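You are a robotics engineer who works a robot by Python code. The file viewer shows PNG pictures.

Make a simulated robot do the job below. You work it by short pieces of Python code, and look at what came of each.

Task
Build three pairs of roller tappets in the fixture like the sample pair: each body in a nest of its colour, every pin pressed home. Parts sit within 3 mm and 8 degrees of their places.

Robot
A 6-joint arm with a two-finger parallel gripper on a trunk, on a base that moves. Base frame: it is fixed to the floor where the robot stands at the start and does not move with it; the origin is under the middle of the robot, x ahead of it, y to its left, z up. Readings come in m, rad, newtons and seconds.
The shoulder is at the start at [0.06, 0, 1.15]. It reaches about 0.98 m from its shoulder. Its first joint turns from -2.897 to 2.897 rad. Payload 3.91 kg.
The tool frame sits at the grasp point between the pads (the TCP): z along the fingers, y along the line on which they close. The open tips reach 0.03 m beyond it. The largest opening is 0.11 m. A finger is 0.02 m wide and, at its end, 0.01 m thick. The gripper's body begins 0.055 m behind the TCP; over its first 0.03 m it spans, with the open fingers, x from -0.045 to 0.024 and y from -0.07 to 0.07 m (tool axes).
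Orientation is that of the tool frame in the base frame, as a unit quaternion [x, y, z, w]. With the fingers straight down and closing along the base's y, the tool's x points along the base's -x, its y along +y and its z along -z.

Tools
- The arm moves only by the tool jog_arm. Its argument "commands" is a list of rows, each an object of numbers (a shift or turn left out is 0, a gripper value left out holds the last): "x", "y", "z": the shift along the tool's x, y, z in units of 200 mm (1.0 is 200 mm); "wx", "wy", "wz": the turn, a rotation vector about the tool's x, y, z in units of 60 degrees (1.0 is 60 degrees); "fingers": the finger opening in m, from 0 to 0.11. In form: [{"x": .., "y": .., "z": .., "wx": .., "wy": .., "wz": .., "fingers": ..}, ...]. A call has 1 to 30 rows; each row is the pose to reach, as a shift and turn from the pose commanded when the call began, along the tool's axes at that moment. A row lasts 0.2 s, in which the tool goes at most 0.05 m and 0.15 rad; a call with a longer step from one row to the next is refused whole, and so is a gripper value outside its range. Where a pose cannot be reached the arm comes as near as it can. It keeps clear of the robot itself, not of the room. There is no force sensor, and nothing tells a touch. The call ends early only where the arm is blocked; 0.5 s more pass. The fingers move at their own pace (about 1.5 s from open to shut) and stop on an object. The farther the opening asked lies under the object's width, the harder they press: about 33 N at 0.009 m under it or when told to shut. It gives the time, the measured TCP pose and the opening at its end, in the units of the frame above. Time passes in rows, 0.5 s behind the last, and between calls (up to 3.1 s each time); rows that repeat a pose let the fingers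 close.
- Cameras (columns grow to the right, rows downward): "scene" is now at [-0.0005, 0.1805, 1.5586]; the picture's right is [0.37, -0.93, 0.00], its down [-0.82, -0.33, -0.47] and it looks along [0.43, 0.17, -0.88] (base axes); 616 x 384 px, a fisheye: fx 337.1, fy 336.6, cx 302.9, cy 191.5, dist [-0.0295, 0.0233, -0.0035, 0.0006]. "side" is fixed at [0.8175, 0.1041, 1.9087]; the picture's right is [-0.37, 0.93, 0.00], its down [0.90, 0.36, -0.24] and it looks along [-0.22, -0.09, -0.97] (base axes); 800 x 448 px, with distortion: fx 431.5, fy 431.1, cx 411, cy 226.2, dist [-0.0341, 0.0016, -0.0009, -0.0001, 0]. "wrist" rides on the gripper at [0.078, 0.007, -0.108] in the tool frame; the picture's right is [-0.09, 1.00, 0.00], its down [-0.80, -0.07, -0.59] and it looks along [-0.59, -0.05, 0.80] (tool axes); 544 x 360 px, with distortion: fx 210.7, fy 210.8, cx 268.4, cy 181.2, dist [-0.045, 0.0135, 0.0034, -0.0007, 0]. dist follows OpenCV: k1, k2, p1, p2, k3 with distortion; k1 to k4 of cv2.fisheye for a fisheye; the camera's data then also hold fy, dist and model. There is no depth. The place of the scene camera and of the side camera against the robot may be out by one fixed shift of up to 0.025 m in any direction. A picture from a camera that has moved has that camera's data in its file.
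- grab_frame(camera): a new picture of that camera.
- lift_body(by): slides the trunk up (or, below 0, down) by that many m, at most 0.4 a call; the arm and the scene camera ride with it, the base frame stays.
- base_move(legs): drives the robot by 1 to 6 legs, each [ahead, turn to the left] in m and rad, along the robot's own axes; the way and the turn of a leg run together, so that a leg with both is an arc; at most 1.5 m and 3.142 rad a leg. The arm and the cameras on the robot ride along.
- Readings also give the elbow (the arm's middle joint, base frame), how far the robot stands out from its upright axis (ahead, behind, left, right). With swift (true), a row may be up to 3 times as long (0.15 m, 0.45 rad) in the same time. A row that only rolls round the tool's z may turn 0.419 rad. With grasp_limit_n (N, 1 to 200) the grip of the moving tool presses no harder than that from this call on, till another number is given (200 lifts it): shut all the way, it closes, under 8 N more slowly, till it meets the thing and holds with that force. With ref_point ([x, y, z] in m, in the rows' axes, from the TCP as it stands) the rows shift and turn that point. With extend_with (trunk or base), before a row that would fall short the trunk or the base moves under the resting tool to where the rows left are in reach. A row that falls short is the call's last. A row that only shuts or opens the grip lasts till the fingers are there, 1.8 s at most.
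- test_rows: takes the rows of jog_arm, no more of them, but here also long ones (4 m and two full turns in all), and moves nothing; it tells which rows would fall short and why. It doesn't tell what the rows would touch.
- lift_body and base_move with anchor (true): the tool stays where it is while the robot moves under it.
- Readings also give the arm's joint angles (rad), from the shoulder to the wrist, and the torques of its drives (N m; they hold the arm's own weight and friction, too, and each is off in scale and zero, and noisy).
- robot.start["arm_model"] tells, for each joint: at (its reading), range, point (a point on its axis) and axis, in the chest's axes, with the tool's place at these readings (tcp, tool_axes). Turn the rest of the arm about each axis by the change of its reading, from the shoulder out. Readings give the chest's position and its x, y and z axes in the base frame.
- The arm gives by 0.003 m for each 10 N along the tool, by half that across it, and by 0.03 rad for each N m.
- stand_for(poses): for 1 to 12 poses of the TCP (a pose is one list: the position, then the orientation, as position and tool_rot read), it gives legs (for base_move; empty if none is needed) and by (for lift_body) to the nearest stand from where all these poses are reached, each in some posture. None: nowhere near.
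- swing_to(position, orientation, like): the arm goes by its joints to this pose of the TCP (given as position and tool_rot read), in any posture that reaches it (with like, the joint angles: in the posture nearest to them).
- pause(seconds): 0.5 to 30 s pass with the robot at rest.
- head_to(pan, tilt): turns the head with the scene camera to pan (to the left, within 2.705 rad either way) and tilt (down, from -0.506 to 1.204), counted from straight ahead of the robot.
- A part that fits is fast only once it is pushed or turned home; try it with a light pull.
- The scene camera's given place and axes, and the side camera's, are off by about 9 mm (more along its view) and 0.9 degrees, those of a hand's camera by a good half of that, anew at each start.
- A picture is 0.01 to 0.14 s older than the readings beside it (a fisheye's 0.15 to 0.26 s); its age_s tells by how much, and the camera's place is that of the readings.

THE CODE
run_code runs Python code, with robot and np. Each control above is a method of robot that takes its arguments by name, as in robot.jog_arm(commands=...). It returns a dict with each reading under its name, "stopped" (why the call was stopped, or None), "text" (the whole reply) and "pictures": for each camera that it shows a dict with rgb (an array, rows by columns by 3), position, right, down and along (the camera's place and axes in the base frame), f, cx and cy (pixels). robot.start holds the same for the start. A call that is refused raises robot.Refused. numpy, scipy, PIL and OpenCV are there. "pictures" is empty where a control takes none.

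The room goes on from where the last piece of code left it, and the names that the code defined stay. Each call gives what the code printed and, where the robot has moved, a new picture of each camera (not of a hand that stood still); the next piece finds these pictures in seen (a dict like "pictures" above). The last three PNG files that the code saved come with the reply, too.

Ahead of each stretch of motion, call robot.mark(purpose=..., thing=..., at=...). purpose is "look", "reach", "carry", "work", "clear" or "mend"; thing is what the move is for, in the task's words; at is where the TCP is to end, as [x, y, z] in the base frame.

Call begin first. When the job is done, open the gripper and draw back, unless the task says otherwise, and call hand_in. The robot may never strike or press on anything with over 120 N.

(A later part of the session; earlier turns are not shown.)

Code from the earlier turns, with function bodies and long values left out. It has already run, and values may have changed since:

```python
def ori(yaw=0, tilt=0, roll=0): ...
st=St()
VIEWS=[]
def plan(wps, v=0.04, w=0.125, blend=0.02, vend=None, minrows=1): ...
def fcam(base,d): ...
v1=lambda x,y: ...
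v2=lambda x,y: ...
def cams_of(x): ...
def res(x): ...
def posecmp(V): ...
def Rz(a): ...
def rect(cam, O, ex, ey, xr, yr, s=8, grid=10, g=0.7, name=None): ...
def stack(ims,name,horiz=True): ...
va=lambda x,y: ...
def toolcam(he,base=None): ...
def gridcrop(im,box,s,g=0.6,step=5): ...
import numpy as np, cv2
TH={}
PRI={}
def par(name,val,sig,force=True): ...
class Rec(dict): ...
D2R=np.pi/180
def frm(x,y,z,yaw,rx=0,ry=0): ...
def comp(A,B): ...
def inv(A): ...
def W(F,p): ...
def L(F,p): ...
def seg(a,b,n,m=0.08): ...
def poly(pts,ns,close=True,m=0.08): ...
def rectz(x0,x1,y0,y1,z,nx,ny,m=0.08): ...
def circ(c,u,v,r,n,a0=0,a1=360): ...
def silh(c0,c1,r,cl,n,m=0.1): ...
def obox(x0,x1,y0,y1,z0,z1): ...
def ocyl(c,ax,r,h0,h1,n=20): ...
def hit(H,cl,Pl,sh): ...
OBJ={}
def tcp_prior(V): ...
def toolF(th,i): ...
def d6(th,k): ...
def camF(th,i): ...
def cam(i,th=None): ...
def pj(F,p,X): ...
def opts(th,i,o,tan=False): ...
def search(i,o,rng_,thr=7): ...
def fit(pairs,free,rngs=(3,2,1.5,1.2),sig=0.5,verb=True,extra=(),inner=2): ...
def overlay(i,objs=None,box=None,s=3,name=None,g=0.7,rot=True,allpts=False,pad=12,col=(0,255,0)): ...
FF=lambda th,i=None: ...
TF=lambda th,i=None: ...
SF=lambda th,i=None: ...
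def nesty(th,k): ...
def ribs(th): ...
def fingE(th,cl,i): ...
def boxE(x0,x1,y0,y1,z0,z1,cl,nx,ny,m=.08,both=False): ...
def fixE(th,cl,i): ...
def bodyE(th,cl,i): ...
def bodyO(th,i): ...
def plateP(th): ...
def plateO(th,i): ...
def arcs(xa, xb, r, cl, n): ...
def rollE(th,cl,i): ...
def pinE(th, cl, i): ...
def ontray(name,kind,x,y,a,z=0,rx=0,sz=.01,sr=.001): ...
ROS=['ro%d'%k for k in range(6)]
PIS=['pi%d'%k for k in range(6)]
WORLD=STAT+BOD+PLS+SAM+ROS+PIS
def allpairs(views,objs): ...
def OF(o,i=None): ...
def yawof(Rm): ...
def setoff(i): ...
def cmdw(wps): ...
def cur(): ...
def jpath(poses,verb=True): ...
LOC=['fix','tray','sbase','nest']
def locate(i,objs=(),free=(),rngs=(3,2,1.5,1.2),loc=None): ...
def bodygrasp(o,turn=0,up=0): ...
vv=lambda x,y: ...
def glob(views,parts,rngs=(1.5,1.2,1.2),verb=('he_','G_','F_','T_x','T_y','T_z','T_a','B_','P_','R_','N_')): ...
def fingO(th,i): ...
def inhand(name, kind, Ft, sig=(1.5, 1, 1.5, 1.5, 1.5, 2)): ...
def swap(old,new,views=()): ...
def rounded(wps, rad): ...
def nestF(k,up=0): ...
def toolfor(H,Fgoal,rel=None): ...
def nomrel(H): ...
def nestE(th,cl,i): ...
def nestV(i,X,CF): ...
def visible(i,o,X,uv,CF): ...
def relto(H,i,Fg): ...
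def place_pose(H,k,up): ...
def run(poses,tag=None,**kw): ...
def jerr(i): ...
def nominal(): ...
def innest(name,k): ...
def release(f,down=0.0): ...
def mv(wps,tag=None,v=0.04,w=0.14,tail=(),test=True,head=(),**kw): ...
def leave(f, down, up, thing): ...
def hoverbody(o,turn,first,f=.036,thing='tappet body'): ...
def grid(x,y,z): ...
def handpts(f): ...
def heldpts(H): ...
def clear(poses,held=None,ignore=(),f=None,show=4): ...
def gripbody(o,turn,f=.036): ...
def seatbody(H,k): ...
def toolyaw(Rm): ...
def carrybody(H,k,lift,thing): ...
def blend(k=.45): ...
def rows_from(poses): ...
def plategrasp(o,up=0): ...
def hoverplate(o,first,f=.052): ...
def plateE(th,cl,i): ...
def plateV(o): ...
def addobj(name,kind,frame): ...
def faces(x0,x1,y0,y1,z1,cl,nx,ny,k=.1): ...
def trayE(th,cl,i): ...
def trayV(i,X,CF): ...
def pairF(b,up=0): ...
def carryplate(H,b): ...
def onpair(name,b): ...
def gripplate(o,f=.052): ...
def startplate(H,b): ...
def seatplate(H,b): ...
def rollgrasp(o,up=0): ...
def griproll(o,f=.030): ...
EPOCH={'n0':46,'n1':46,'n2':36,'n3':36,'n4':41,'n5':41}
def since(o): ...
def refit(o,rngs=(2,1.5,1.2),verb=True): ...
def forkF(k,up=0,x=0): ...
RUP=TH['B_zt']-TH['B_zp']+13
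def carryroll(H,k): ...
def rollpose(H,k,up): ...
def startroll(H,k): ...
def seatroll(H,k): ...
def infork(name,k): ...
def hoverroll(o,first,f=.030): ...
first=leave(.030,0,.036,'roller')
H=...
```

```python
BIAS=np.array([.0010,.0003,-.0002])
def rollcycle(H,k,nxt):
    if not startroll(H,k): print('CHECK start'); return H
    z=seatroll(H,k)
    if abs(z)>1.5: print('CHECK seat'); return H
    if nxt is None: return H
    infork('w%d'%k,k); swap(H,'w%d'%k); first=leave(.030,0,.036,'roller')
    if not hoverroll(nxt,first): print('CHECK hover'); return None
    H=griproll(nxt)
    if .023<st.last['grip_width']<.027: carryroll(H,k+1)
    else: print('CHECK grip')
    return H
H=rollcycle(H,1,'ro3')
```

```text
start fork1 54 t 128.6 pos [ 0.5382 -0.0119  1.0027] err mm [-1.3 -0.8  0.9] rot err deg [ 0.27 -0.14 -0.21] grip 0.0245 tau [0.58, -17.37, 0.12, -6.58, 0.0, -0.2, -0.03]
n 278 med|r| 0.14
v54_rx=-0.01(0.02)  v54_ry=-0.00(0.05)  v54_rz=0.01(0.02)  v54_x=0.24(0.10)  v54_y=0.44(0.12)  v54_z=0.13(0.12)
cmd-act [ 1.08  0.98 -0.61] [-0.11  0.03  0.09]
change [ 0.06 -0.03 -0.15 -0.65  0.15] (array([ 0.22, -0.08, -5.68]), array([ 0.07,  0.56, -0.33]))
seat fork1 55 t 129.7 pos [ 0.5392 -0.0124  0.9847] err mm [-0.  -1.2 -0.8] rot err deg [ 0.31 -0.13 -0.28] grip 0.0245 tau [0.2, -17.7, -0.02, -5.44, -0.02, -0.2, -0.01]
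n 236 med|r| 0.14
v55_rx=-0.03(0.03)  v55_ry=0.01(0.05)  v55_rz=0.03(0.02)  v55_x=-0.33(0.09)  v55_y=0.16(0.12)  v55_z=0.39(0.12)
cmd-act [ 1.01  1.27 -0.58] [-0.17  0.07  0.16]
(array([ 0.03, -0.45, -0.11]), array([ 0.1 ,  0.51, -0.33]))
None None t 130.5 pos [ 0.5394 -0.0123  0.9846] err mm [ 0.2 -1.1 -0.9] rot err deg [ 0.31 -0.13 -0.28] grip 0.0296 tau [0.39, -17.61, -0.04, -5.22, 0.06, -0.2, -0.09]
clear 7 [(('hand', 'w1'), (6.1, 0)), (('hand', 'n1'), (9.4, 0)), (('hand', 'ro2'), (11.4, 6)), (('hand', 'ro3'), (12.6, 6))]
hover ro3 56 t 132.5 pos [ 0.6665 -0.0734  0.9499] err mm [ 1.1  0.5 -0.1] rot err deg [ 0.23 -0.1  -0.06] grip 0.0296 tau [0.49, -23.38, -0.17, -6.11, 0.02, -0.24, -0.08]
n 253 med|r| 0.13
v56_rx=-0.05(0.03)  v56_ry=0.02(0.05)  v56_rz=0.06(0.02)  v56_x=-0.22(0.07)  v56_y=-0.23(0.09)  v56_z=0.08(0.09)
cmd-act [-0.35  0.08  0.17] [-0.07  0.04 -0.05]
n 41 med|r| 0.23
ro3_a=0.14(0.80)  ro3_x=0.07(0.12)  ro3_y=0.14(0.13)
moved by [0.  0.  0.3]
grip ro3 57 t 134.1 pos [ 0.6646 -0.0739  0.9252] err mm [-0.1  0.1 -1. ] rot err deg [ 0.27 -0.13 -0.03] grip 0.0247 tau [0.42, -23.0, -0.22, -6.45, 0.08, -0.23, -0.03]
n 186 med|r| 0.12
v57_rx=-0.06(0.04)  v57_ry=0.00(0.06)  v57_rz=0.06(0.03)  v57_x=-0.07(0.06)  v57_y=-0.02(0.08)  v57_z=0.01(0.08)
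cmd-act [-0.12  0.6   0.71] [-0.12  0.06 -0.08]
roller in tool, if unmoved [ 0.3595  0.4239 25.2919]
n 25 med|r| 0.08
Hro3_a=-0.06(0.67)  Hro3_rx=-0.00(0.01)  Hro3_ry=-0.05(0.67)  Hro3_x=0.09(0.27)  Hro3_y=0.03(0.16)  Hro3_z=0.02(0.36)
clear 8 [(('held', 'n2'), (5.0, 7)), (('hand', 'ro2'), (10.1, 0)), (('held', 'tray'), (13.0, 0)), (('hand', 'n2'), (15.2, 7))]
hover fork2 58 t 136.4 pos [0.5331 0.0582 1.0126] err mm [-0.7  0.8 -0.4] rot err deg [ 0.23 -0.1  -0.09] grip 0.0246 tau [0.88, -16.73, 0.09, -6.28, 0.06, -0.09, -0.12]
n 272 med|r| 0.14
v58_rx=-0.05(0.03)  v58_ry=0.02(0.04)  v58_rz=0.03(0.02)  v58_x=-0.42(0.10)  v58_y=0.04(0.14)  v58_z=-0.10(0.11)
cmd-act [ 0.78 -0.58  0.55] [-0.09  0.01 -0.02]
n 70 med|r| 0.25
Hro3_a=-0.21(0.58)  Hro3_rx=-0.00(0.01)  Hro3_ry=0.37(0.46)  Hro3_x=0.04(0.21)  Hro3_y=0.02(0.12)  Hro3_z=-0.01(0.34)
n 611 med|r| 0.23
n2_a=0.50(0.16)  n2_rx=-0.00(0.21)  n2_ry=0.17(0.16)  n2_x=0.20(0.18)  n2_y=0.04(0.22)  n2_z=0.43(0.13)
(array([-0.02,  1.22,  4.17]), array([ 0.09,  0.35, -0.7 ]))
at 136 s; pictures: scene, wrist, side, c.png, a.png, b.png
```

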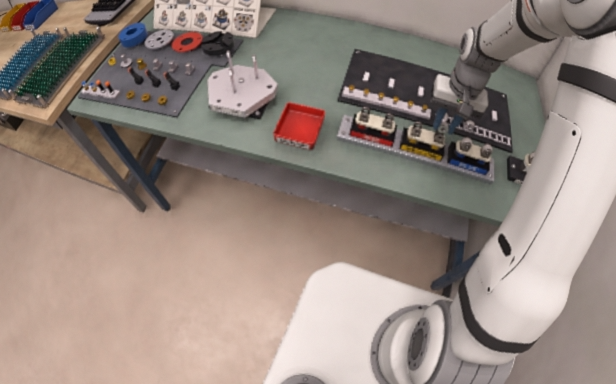

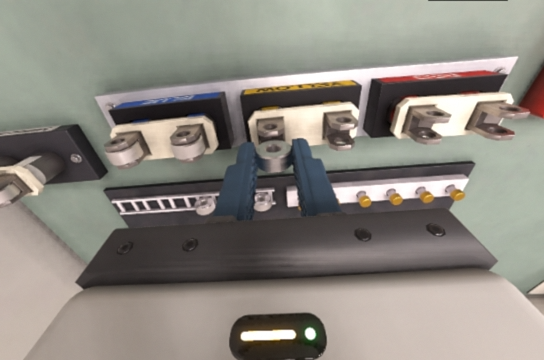

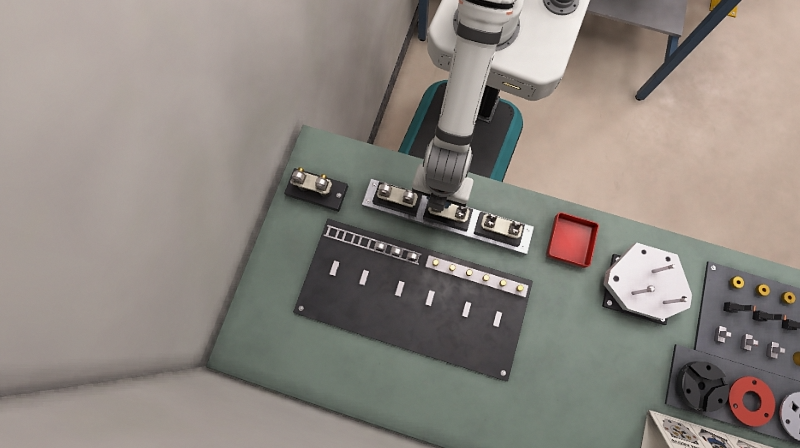

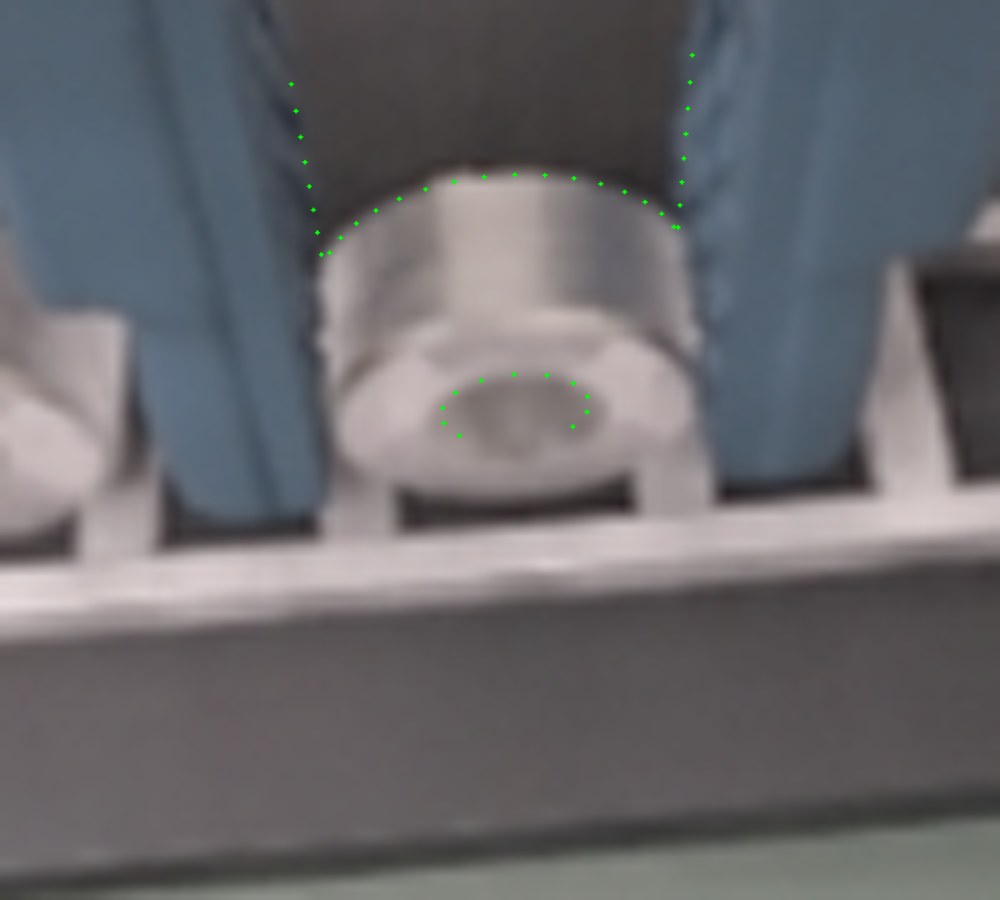

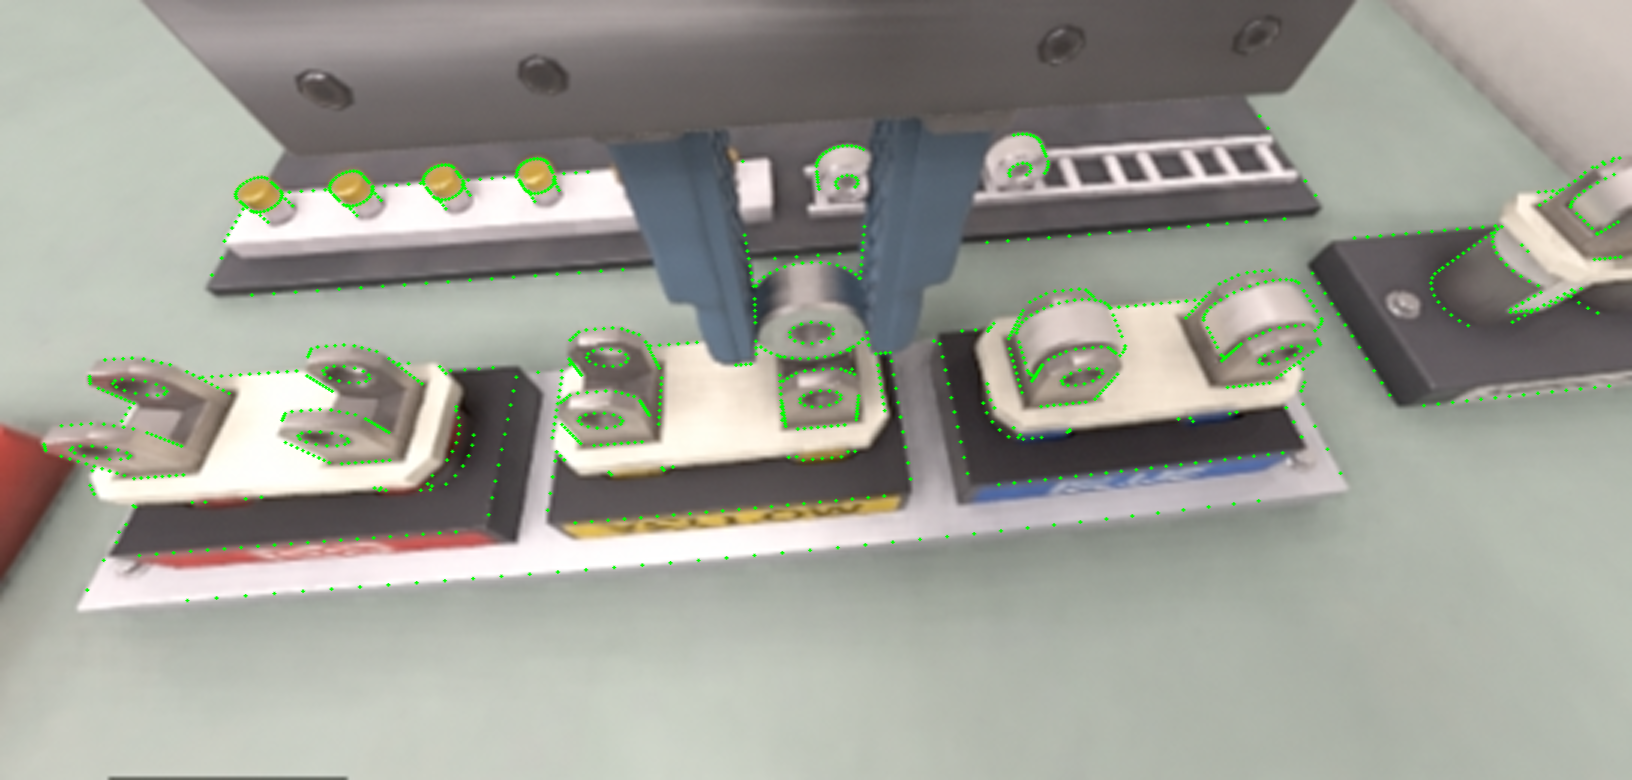

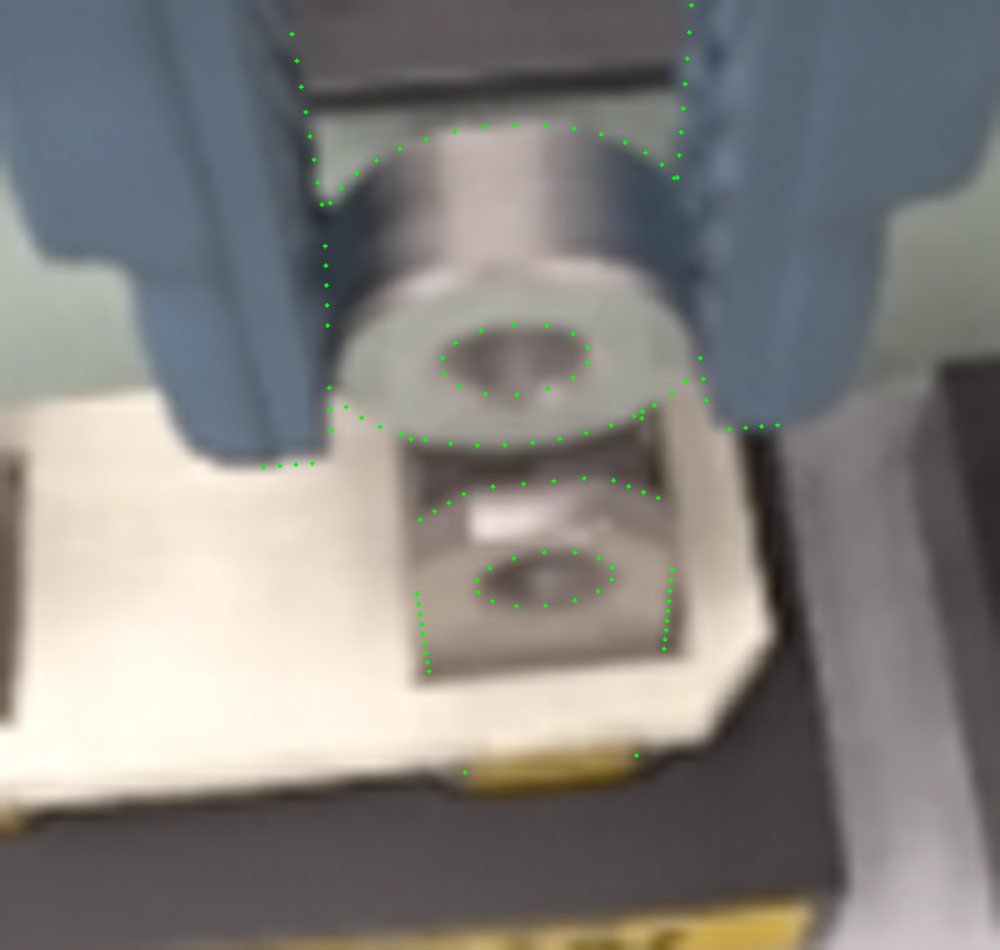

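```python
H=rollcycle(H,2,'ro2')
```

```text
start fork2 59 t 137.3 pos [0.534  0.0555 1.0035] err mm [-0.1 -1.2  0.1] rot err deg [ 0.16 -0.   -0.33] grip 0.0246 tau [0.16, -17.39, -0.21, -6.14, 0.0, -0.28, -0.05]
n 267 med|r| 0.13
v59_rx=-0.02(0.03)  v59_ry=0.01(0.04)  v59_rz=0.02(0.02)  v59_x=-0.24(0.09)  v59_y=-0.35(0.13)  v59_z=-0.12(0.10)
cmd-act [ 0.79  1.15 -0.36] [-0.09 -0.05  0.21]
change [ 0.07 -0.07 -0.11 -0.45  0.11] (array([-0.05, -1.27, -4.47]), array([ 0.06,  0.42, -0.69]))
seat fork2 60 t 138.5 pos [0.5329 0.0572 0.9873] err mm [-1.2 -0.5  1.4] rot err deg [0.07 0.04 0.2 ] grip 0.0246 tau [0.8, -18.02, 0.08, -6.09, -0.01, -0.05, -0.06]
n 233 med|r| 0.13
v60_rx=0.01(0.03)  v60_ry=-0.00(0.05)  v60_rz=-0.03(0.02)  v60_x=-0.29(0.08)  v60_y=-0.03(0.13)  v60_z=-0.37(0.10)
cmd-act [ 0.84  1.15 -0.13] [-0.11 -0.11 -0.17]
(array([-0.04, -0.23, -0.37]), array([ 0.05,  0.44, -0.14]))
None None t 139.0 pos [0.5331 0.0571 0.9873] err mm [-1.  -0.6  1.4] rot err deg [0.07 0.04 0.2 ] grip 0.0297 tau [0.65, -17.43, 0.14, -5.5, 0.04, -0.14, -0.05]
clear 7 [(('hand', 'w2'), (4.9, 0)), (('hand', 'n2'), (8.1, 0)), (('hand', 'ro1'), (11.6, 6)), (('hand', 'ro2'), (12.6, 6))]
hover ro2 61 t 141.1 pos [ 0.661  -0.0336  0.9502] err mm [-0.9  0.5  0.1] rot err deg [0.11 0.12 0.05] grip 0.0297 tau [0.09, -23.13, 0.38, -6.17, 0.01, -0.27, -0.05]
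n 291 med|r| 0.16
v61_rx=-0.06(0.03)  v61_ry=-0.00(0.05)  v61_rz=0.01(0.02)  v61_x=-0.04(0.07)  v61_y=-0.41(0.09)  v61_z=-0.12(0.07)
cmd-act [ 1.38  0.3  -0.48] [-0.04 -0.07 -0.07]
n 43 med|r| 0.24
ro2_a=0.32(0.80)  ro2_x=0.01(0.12)  ro2_y=0.07(0.13)
moved by [-0.1  0.  -0.1]
grip ro2 62 t 142.7 pos [ 0.662  -0.0345  0.9265] err mm [-0.1 -0.4  0.6] rot err deg [0.14 0.05 0.1 ] grip 0.0251 tau [0.72, -22.67, 0.17, -6.94, 0.0, -0.13, -0.1]
n 200 med|r| 0.15
v62_rx=-0.03(0.03)  v62_ry=0.01(0.05)  v62_rz=-0.03(0.03)  v62_x=-0.16(0.06)  v62_y=-0.00(0.08)  v62_z=0.05(0.07)
cmd-act [-0.02  0.31 -0.78] [-0.04 -0.04 -0.11]
roller in tool, if unmoved [ 1.2283  0.1093 26.4195]
n 26 med|r| 0.11
Hro2_a=-0.04(0.67)  Hro2_rx=-0.00(0.01)  Hro2_ry=-0.00(0.67)  Hro2_x=0.20(0.26)  Hro2_y=0.08(0.17)  Hro2_z=0.01(0.36)
clear 8 [(('held', 'n3'), (5.0, 7)), (('hand', 'ro1'), (10.7, 0)), (('held', 'tray'), (13.0, 0)), (('hand', 'n3'), (15.9, 7))]
hover fork3 63 t 145.0 pos [0.5281 0.1115 1.0155] err mm [-0.8 -1.1  1.2] rot err deg [0.11 0.01 0.03] grip 0.025 tau [0.48, -16.46, 0.21, -6.17, 0.15, -0.26, -0.12]
n 266 med|r| 0.15
v63_rx=-0.04(0.03)  v63_ry=0.02(0.04)  v63_rz=0.00(0.02)  v63_x=-0.22(0.10)  v63_y=0.23(0.13)  v63_z=-0.05(0.12)
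cmd-act [ 0.92  0.87 -0.8 ] [-0.06 -0.03 -0.04]
n 69 med|r| 0.20
Hro2_a=-0.03(0.58)  Hro2_rx=-0.00(0.01)  Hro2_ry=0.42(0.45)  Hro2_x=0.16(0.21)  Hro2_y=0.05(0.12)  Hro2_z=-0.04(0.35)
n 821 med|r| 0.26
n3_a=0.20(0.14)  n3_rx=0.21(0.23)  n3_ry=0.06(0.13)  n3_x=-0.36(0.14)  n3_y=0.12(0.23)  n3_z=0.51(0.09)
(array([-0.46, -0.64,  5.58]), array([ 0.06,  0.45, -0.19]))
at 145 s; pictures: scene, wrist, side, c.png, a.png, b.png
```

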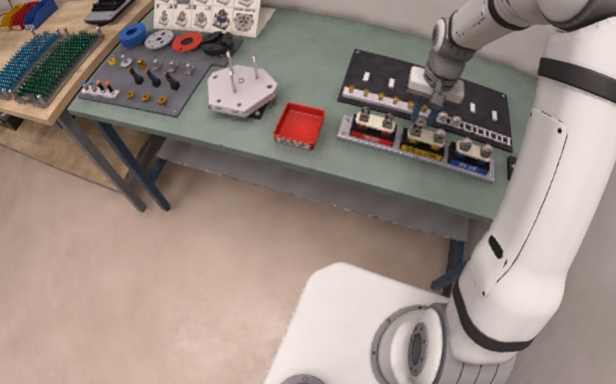

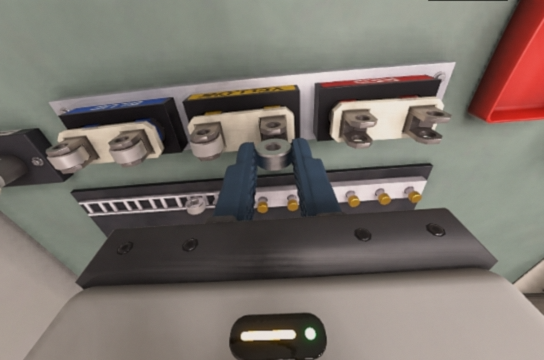

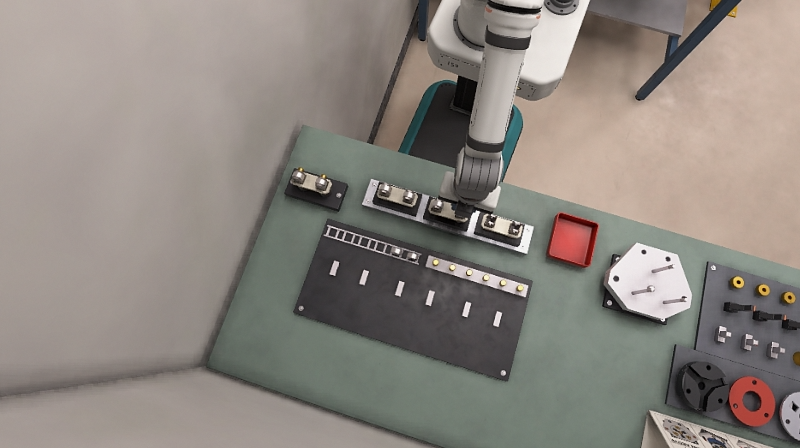

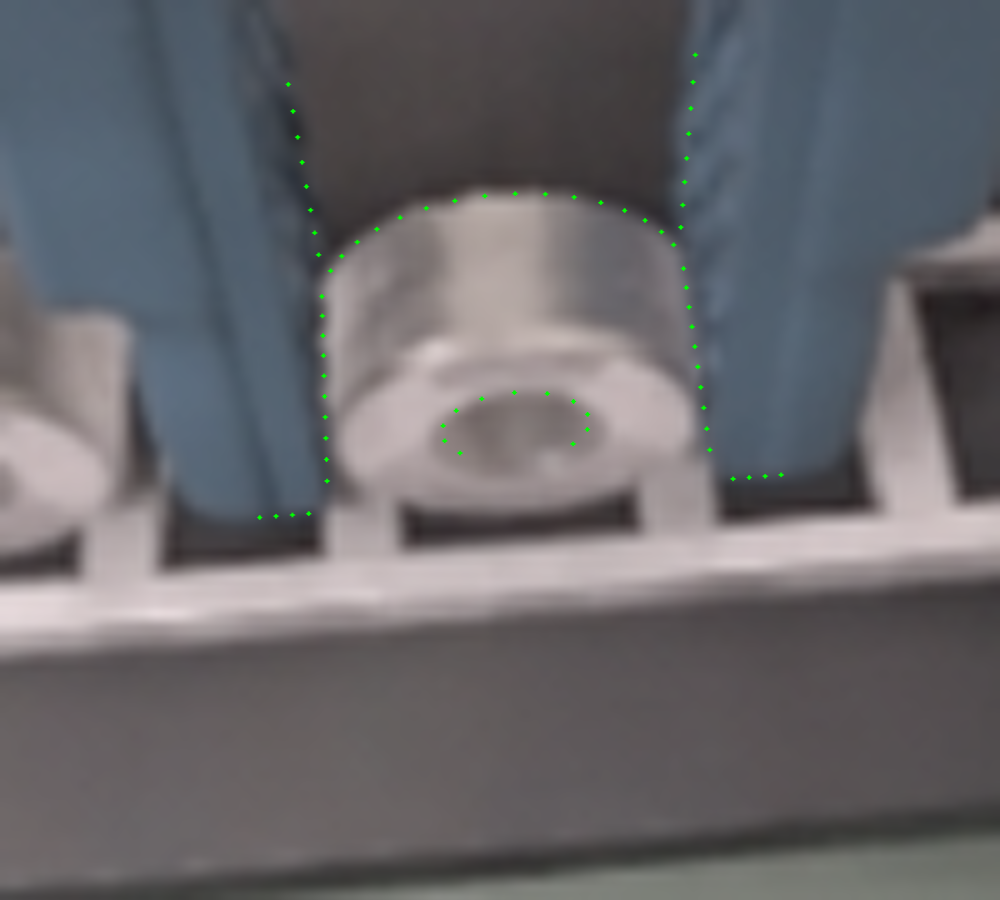

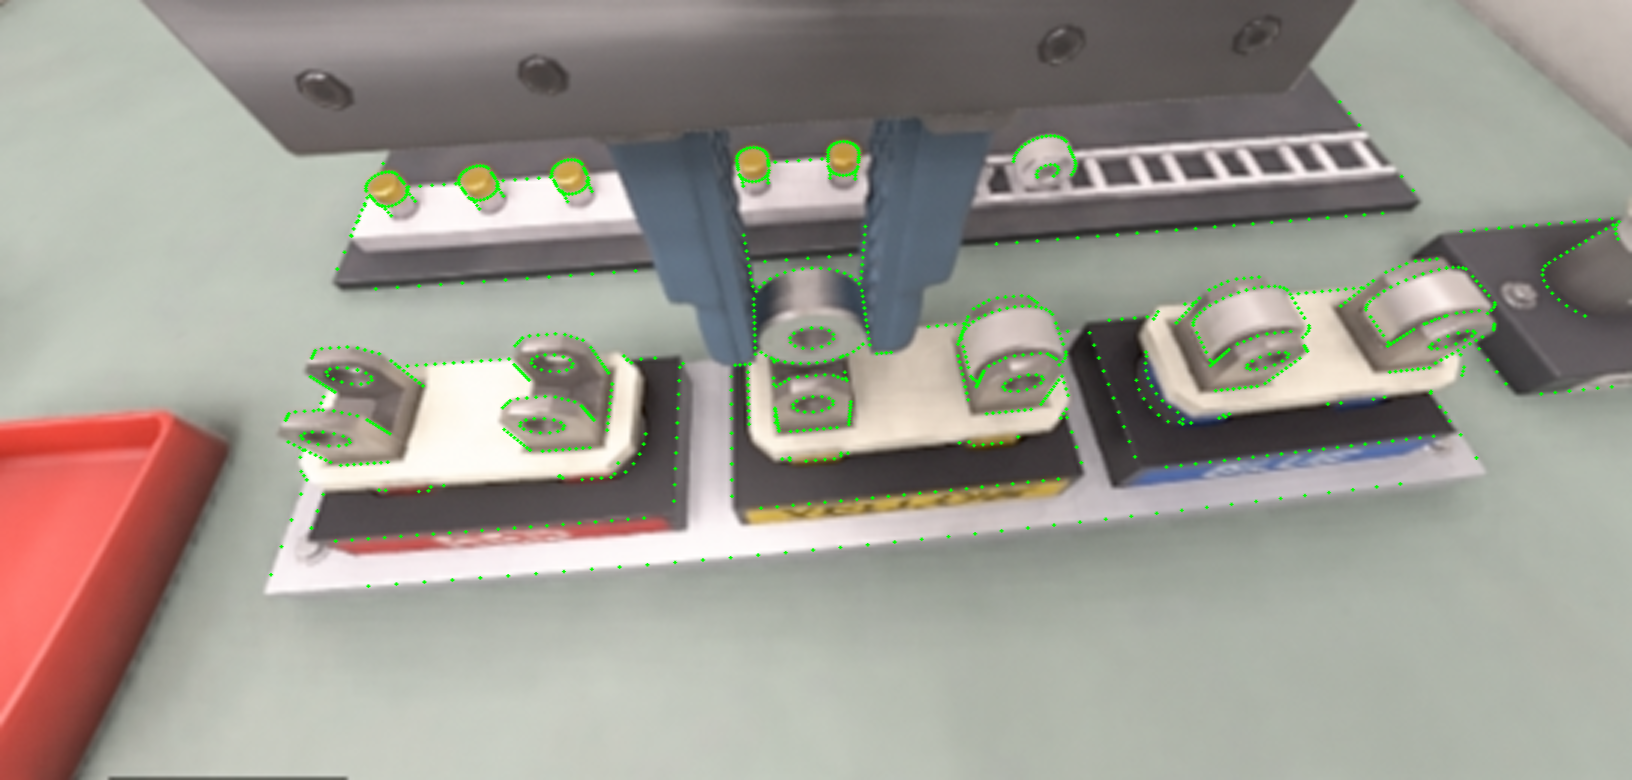

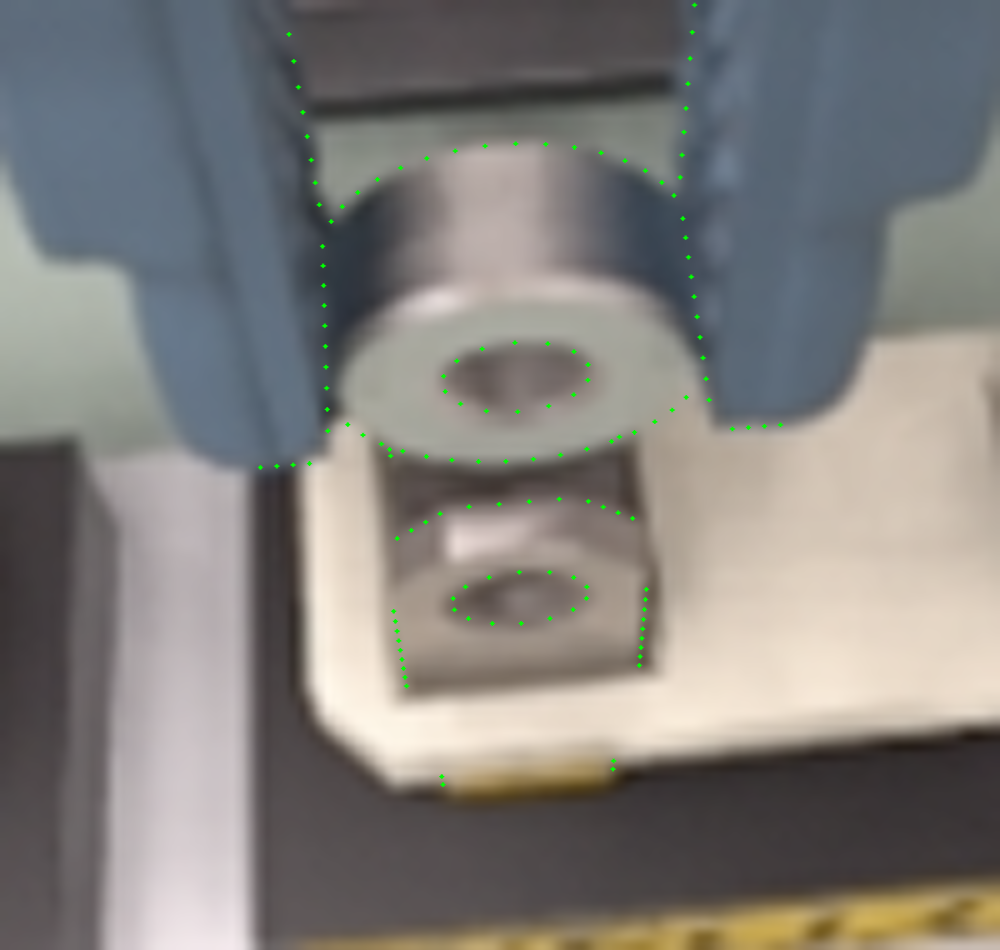

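```python
H=rollcycle(H,3,'ro1')
```

```text
start fork3 64 t 146.5 pos [0.5276 0.1131 1.0041] err mm [-1.7  0.1  0.1] rot err deg [ 0.03  0.02 -0.05] grip 0.025 tau [0.91, -17.07, 0.06, -5.83, -0.03, 0.0, -0.14]
n 262 med|r| 0.14
v64_rx=-0.00(0.03)  v64_ry=-0.01(0.04)  v64_rz=0.01(0.02)  v64_x=-0.01(0.09)  v64_y=0.20(0.13)  v64_z=0.01(0.12)
cmd-act [1.61 0.33 0.47] [-0.06 -0.02  0.05]
change [ 0.1  -0.1  -0.01 -0.4   0.01] (array([-0.63,  0.33, -5.97]), array([ 0.03,  0.43, -0.2 ]))
seat fork3 65 t 147.8 pos [0.5288 0.1129 0.9873] err mm [-1.   0.1 -0.4] rot err deg [ 0.15  0.14 -0.11] grip 0.025 tau [0.46, -17.93, -0.03, -5.95, 0.06, -0.25, -0.09]
n 231 med|r| 0.13
v65_rx=-0.02(0.03)  v65_ry=-0.02(0.05)  v65_rz=0.00(0.02)  v65_x=-0.08(0.08)  v65_y=-0.29(0.12)  v65_z=0.55(0.11)
cmd-act [1.22 0.52 0.52] [-0.09 -0.09  0.08]
(array([ 0.16, -0.19, -0.45]), array([ 0.05,  0.49, -0.17]))
None None t 148.4 pos [0.5289 0.1129 0.9877] err mm [-0.9  0.1  0. ] rot err deg [ 0.15  0.14 -0.11] grip 0.0296 tau [0.33, -16.95, 0.1, -6.16, 0.05, -0.02, -0.05]
clear 7 [(('hand', 'w3'), (5.0, 0)), (('hand', 'n3'), (7.9, 0)), (('hand', 'ro0'), (11.5, 6)), (('hand', 'ro1'), (12.6, 6))]
hover ro1 66 t 150.4 pos [0.6571 0.0071 0.9483] err mm [-1.3  1.4 -1.8] rot err deg [0.11 0.12 0.05] grip 0.0296 tau [0.14, -22.17, -0.08, -6.04, -0.04, -0.19, -0.03]
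n 279 med|r| 0.15
v66_rx=-0.00(0.03)  v66_ry=-0.02(0.04)  v66_rz=0.04(0.02)  v66_x=0.15(0.06)  v66_y=0.01(0.10)  v66_z=0.27(0.06)
cmd-act [ 1.19 -0.57  1.84] [-0.05 -0.07 -0.08]
n 43 med|r| 0.24
ro1_a=-0.04(0.81)  ro1_x=0.05(0.11)  ro1_y=0.01(0.13)
moved by [ 0.1 -0.   0.1]
grip ro1 67 t 152.4 pos [0.6573 0.0056 0.9295] err mm [-1.2  0.4  2.3] rot err deg [0.14 0.16 0.1 ] grip 0.0247 tau [0.43, -22.7, -0.01, -6.68, 0.01, -0.13, -0.11]
n 207 med|r| 0.18
v67_rx=-0.07(0.03)  v67_ry=-0.03(0.05)  v67_rz=0.02(0.02)  v67_x=-0.14(0.06)  v67_y=-0.17(0.10)  v67_z=-0.32(0.07)
cmd-act [ 2.22  0.88 -0.84] [-0.06 -0.12 -0.1 ]
roller in tool, if unmoved [-1.2423  0.9408 27.7579]
n 24 med|r| 0.09
Hro1_a=-0.01(0.67)  Hro1_rx=-0.00(0.01)  Hro1_ry=-0.01(0.68)  Hro1_x=0.21(0.27)  Hro1_y=-0.01(0.17)  Hro1_z=0.08(0.36)
clear 9 [(('held', 'n4'), (5.0, 8)), (('hand', 'ro0'), (11.3, 0)), (('held', 'tray'), (11.7, 0)), (('hand', 'n4'), (16.7, 8))]
hover fork4 68 t 154.8 pos [0.5199 0.1798 1.0168] err mm [-0.7 -2.   0.8] rot err deg [ 0.11  0.12 -0.09] grip 0.0246 tau [0.95, -17.78, 0.01, -6.1, 0.17, -0.19, -0.14]
n 257 med|r| 0.12
v68_rx=-0.03(0.03)  v68_ry=0.00(0.05)  v68_rz=-0.00(0.02)  v68_x=-0.00(0.10)  v68_y=0.45(0.13)  v68_z=0.03(0.15)
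cmd-act [ 1.07  0.92 -0.62] [-0.06 -0.1  -0.02]
n 70 med|r| 0.27
Hro1_a=-0.02(0.59)  Hro1_rx=0.00(0.01)  Hro1_ry=0.56(0.48)  Hro1_x=0.12(0.21)  Hro1_y=-0.01(0.12)  Hro1_z=0.07(0.35)
n 796 med|r| 0.20
n4_a=-0.48(0.13)  n4_rx=-0.06(0.23)  n4_ry=-0.16(0.13)  n4_x=0.07(0.15)  n4_y=0.17(0.24)  n4_z=0.37(0.10)
(array([-0.61, -0.53,  6.05]), array([0.06, 0.65, 0.48]))
at 155 s; pictures: scene, wrist, side, c.png, a.png, b.png
```

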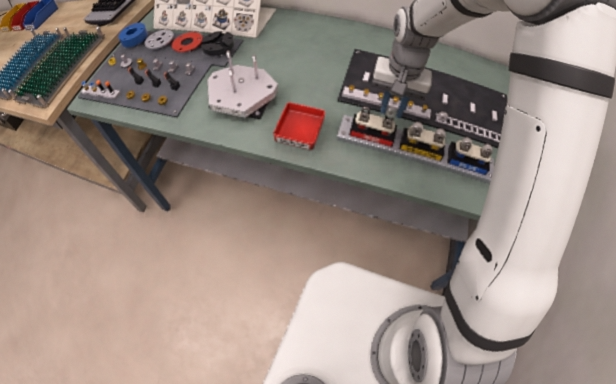

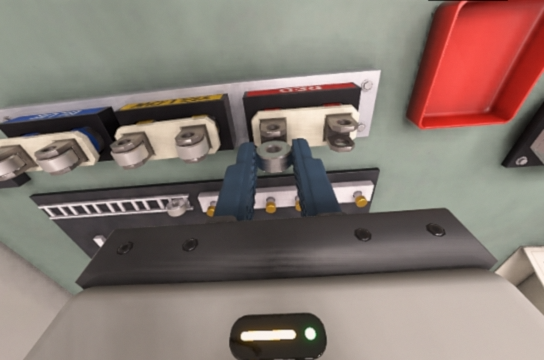

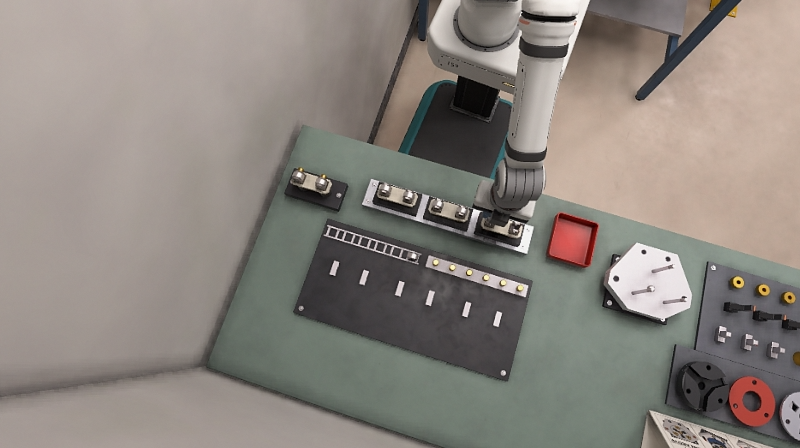

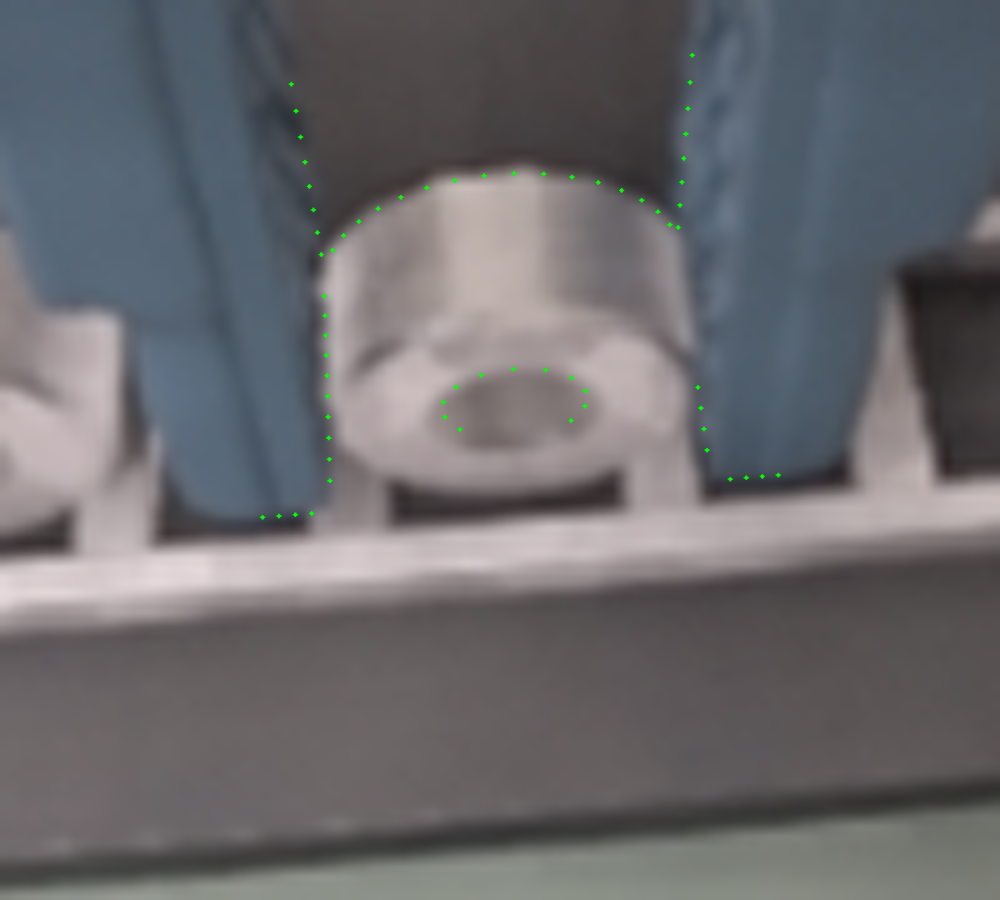

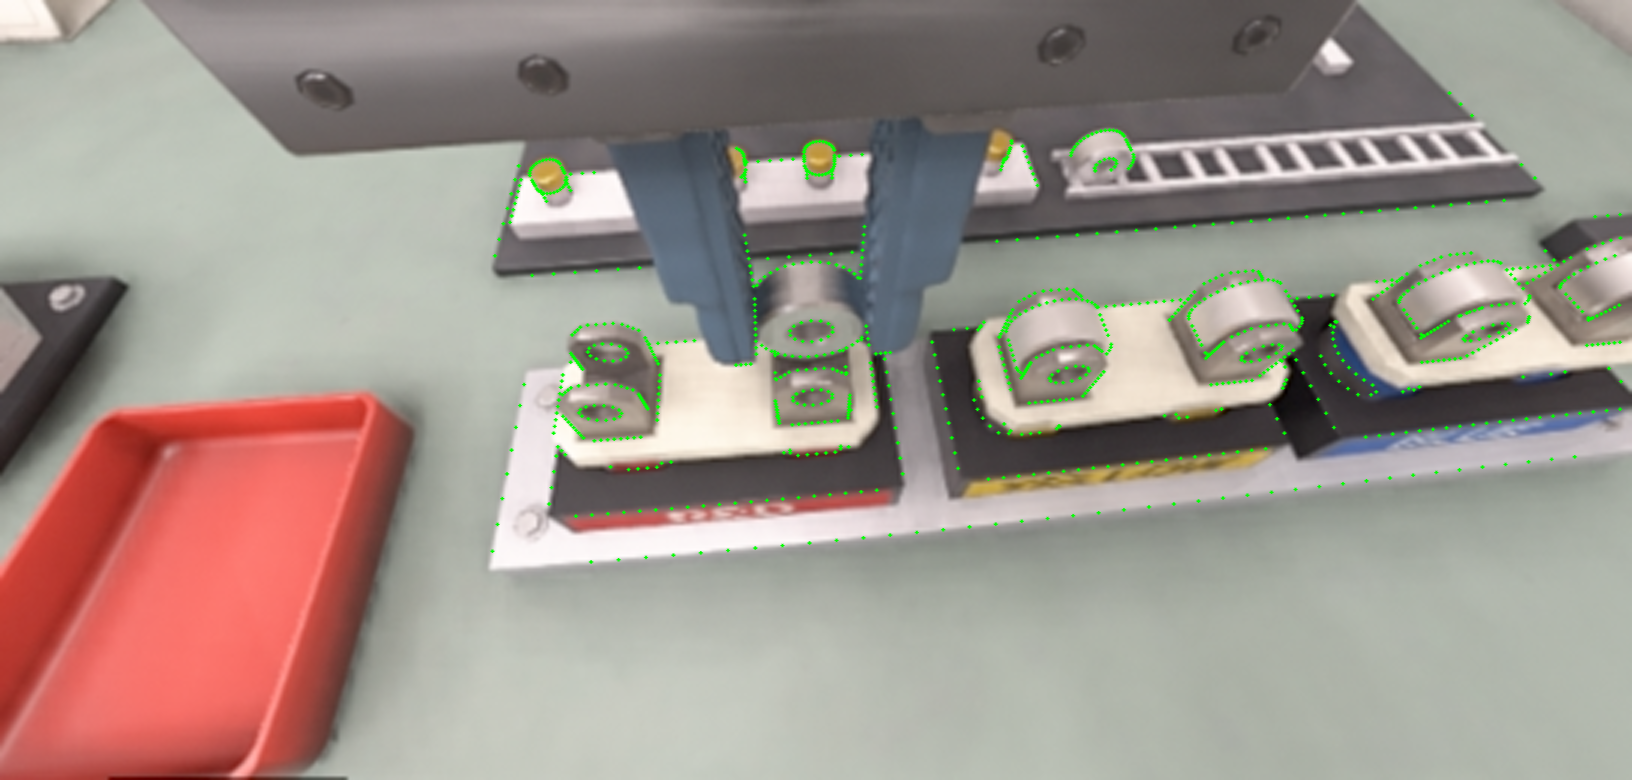

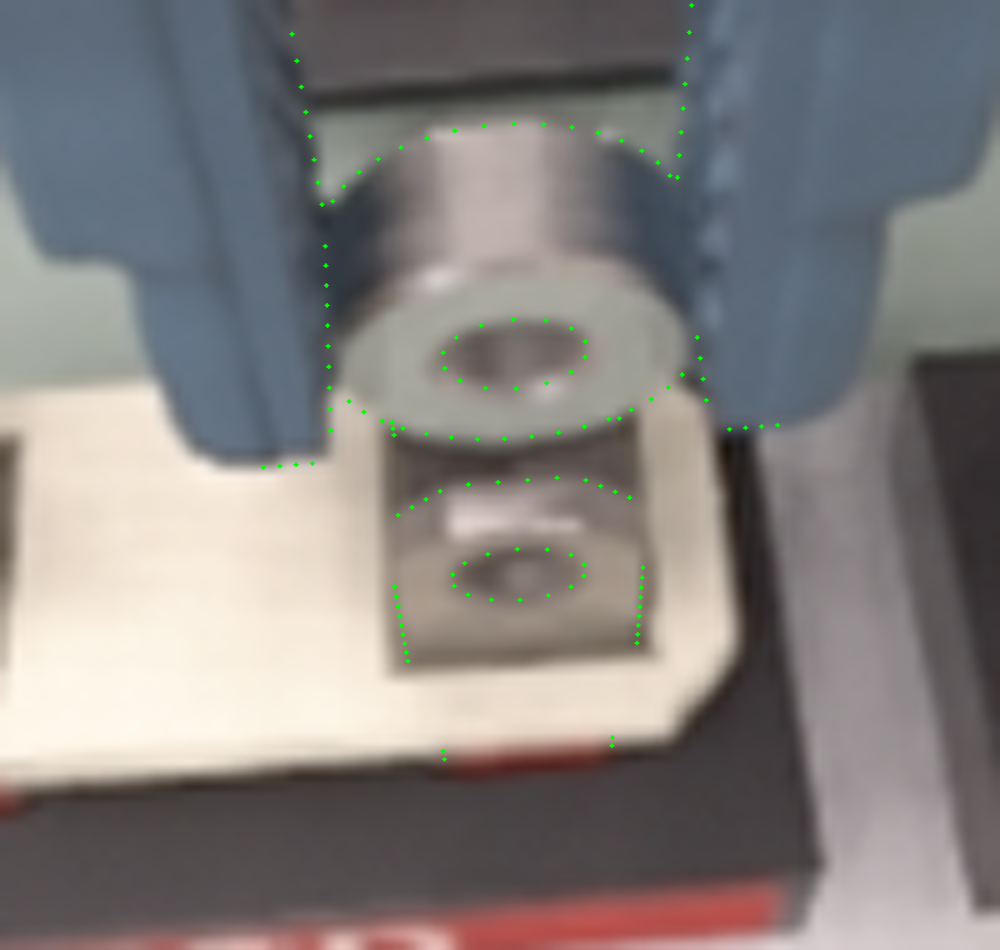

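```python
H=rollcycle(H,4,'ro0')
```

```text
start fork4 69 t 156.3 pos [0.5195 0.1822 1.0045] err mm [-1.6  0.1 -0.7] rot err deg [0.14 0.17 0.16] grip 0.0246 tau [0.03, -17.45, -0.07, -6.1, -0.02, -0.15, -0.08]
n 236 med|r| 0.14
v69_rx=-0.03(0.03)  v69_ry=-0.00(0.05)  v69_rz=0.03(0.03)  v69_x=0.08(0.10)  v69_y=0.08(0.13)  v69_z=0.45(0.16)
cmd-act [1.11 0.79 0.37] [-0.06 -0.18 -0.26]
change [ 0.08 -0.01 -0.11 -0.49  0.07] (array([-0.14, -0.15, -5.79]), array([0.04, 0.69, 0.47]))
seat fork4 70 t 157.4 pos [0.5203 0.1828 0.9882] err mm [-0.8  0.7 -0.5] rot err deg [ 0.26  0.36 -0.13] grip 0.0246 tau [0.53, -18.12, 0.05, -5.95, 0.01, -0.34, -0.11]
n 211 med|r| 0.16
v70_rx=-0.05(0.04)  v70_ry=-0.01(0.05)  v70_rz=-0.01(0.03)  v70_x=0.19(0.09)  v70_y=-0.08(0.12)  v70_z=0.14(0.15)
cmd-act [ 0.49 -0.16  0.03] [-0.07 -0.28  0.06]
(array([ 0.57,  0.77, -0.03]), array([ 0.04,  0.72, -0.02]))
None None t 158.2 pos [0.5205 0.1829 0.9878] err mm [-0.6  0.8 -0.9] rot err deg [ 0.15  0.36 -0.13] grip 0.0298 tau [0.55, -18.23, -0.06, -5.88, 0.06, -0.21, -0.06]
clear 8 [(('hand', 'w4'), (7.3, 0)), (('hand', 'n4'), (10.4, 0)), (('hand', 'ro0'), (12.6, 7)), (('hand', 'pi0'), (20.2, 6))]
hover ro0 71 t 160.4 pos [0.6525 0.0451 0.9472] err mm [-2.4 -0.4 -2.9] rot err deg [0.11 0.12 0.17] grip 0.0298 tau [0.7, -23.17, -0.29, -6.06, 0.03, -0.25, -0.05]
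n 320 med|r| 0.20
v71_rx=-0.01(0.02)  v71_ry=-0.03(0.05)  v71_rz=-0.03(0.02)  v71_x=0.54(0.05)  v71_y=0.05(0.09)  v71_z=0.19(0.07)
cmd-act [2.1  0.8  2.29] [-0.05 -0.08 -0.12]
n 39 med|r| 0.22
ro0_a=-0.41(0.84)  ro0_x=0.12(0.12)  ro0_y=-0.10(0.13)
moved by [ 0.1 -0.1 -0.2]
grip ro0 72 t 162.0 pos [0.6537 0.0458 0.9279] err mm [-1.9  0.1  0.4] rot err deg [0.14 0.16 0.23] grip 0.0246 tau [0.64, -23.04, 0.19, -6.1, 0.03, -0.13, -0.07]
n 236 med|r| 0.16
v72_rx=-0.05(0.02)  v72_ry=0.00(0.05)  v72_rz=-0.00(0.02)  v72_x=-0.32(0.05)  v72_y=0.04(0.09)  v72_z=-0.30(0.08)
cmd-act [ 1.47  0.12 -0.04] [-0.04 -0.09 -0.16]
roller in tool, if unmoved [ 0.154  -0.4508 27.2117]
n 26 med|r| 0.10
Hro0_a=-0.00(0.67)  Hro0_rx=0.00(0.01)  Hro0_ry=-0.02(0.68)  Hro0_x=-0.04(0.26)  Hro0_y=0.02(0.17)  Hro0_z=-0.01(0.36)
clear 9 [(('held', 'n5'), (5.0, 8)), (('held', 'tray'), (13.3, 0)), (('hand', 'n5'), (16.5, 8)), (('held', 'n4'), (21.4, 5))]
hover fork5 73 t 164.4 pos [0.5144 0.2374 1.0174] err mm [-3.6  0.1  2.3] rot err deg [0.11 0.12 0.14] grip 0.0245 tau [0.73, -18.04, -0.07, -6.57, 0.12, -0.14, -0.13]
n 204 med|r| 0.12
v73_rx=-0.05(0.04)  v73_ry=-0.00(0.05)  v73_rz=-0.04(0.03)  v73_x=-0.24(0.12)  v73_y=-0.00(0.13)  v73_z=0.01(0.21)
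cmd-act [ 4.1   0.59 -2.28] [-0.   -0.1  -0.05]
n 72 med|r| 0.18
Hro0_a=-0.05(0.58)  Hro0_rx=-0.00(0.01)  Hro0_ry=0.47(0.45)  Hro0_x=-0.11(0.21)  Hro0_y=-0.01(0.13)  Hro0_z=-0.03(0.35)
n 769 med|r| 0.22
n5_a=0.11(0.13)  n5_rx=-0.28(0.29)  n5_ry=-0.18(0.16)  n5_x=0.60(0.17)  n5_y=-0.16(0.31)  n5_z=0.63(0.09)
(array([-3.45, -0.36,  6.99]), array([ 0.01,  0.57, -0.12]))
at 164 s; pictures: scene, wrist, side, c.png, a.png, b.png
```

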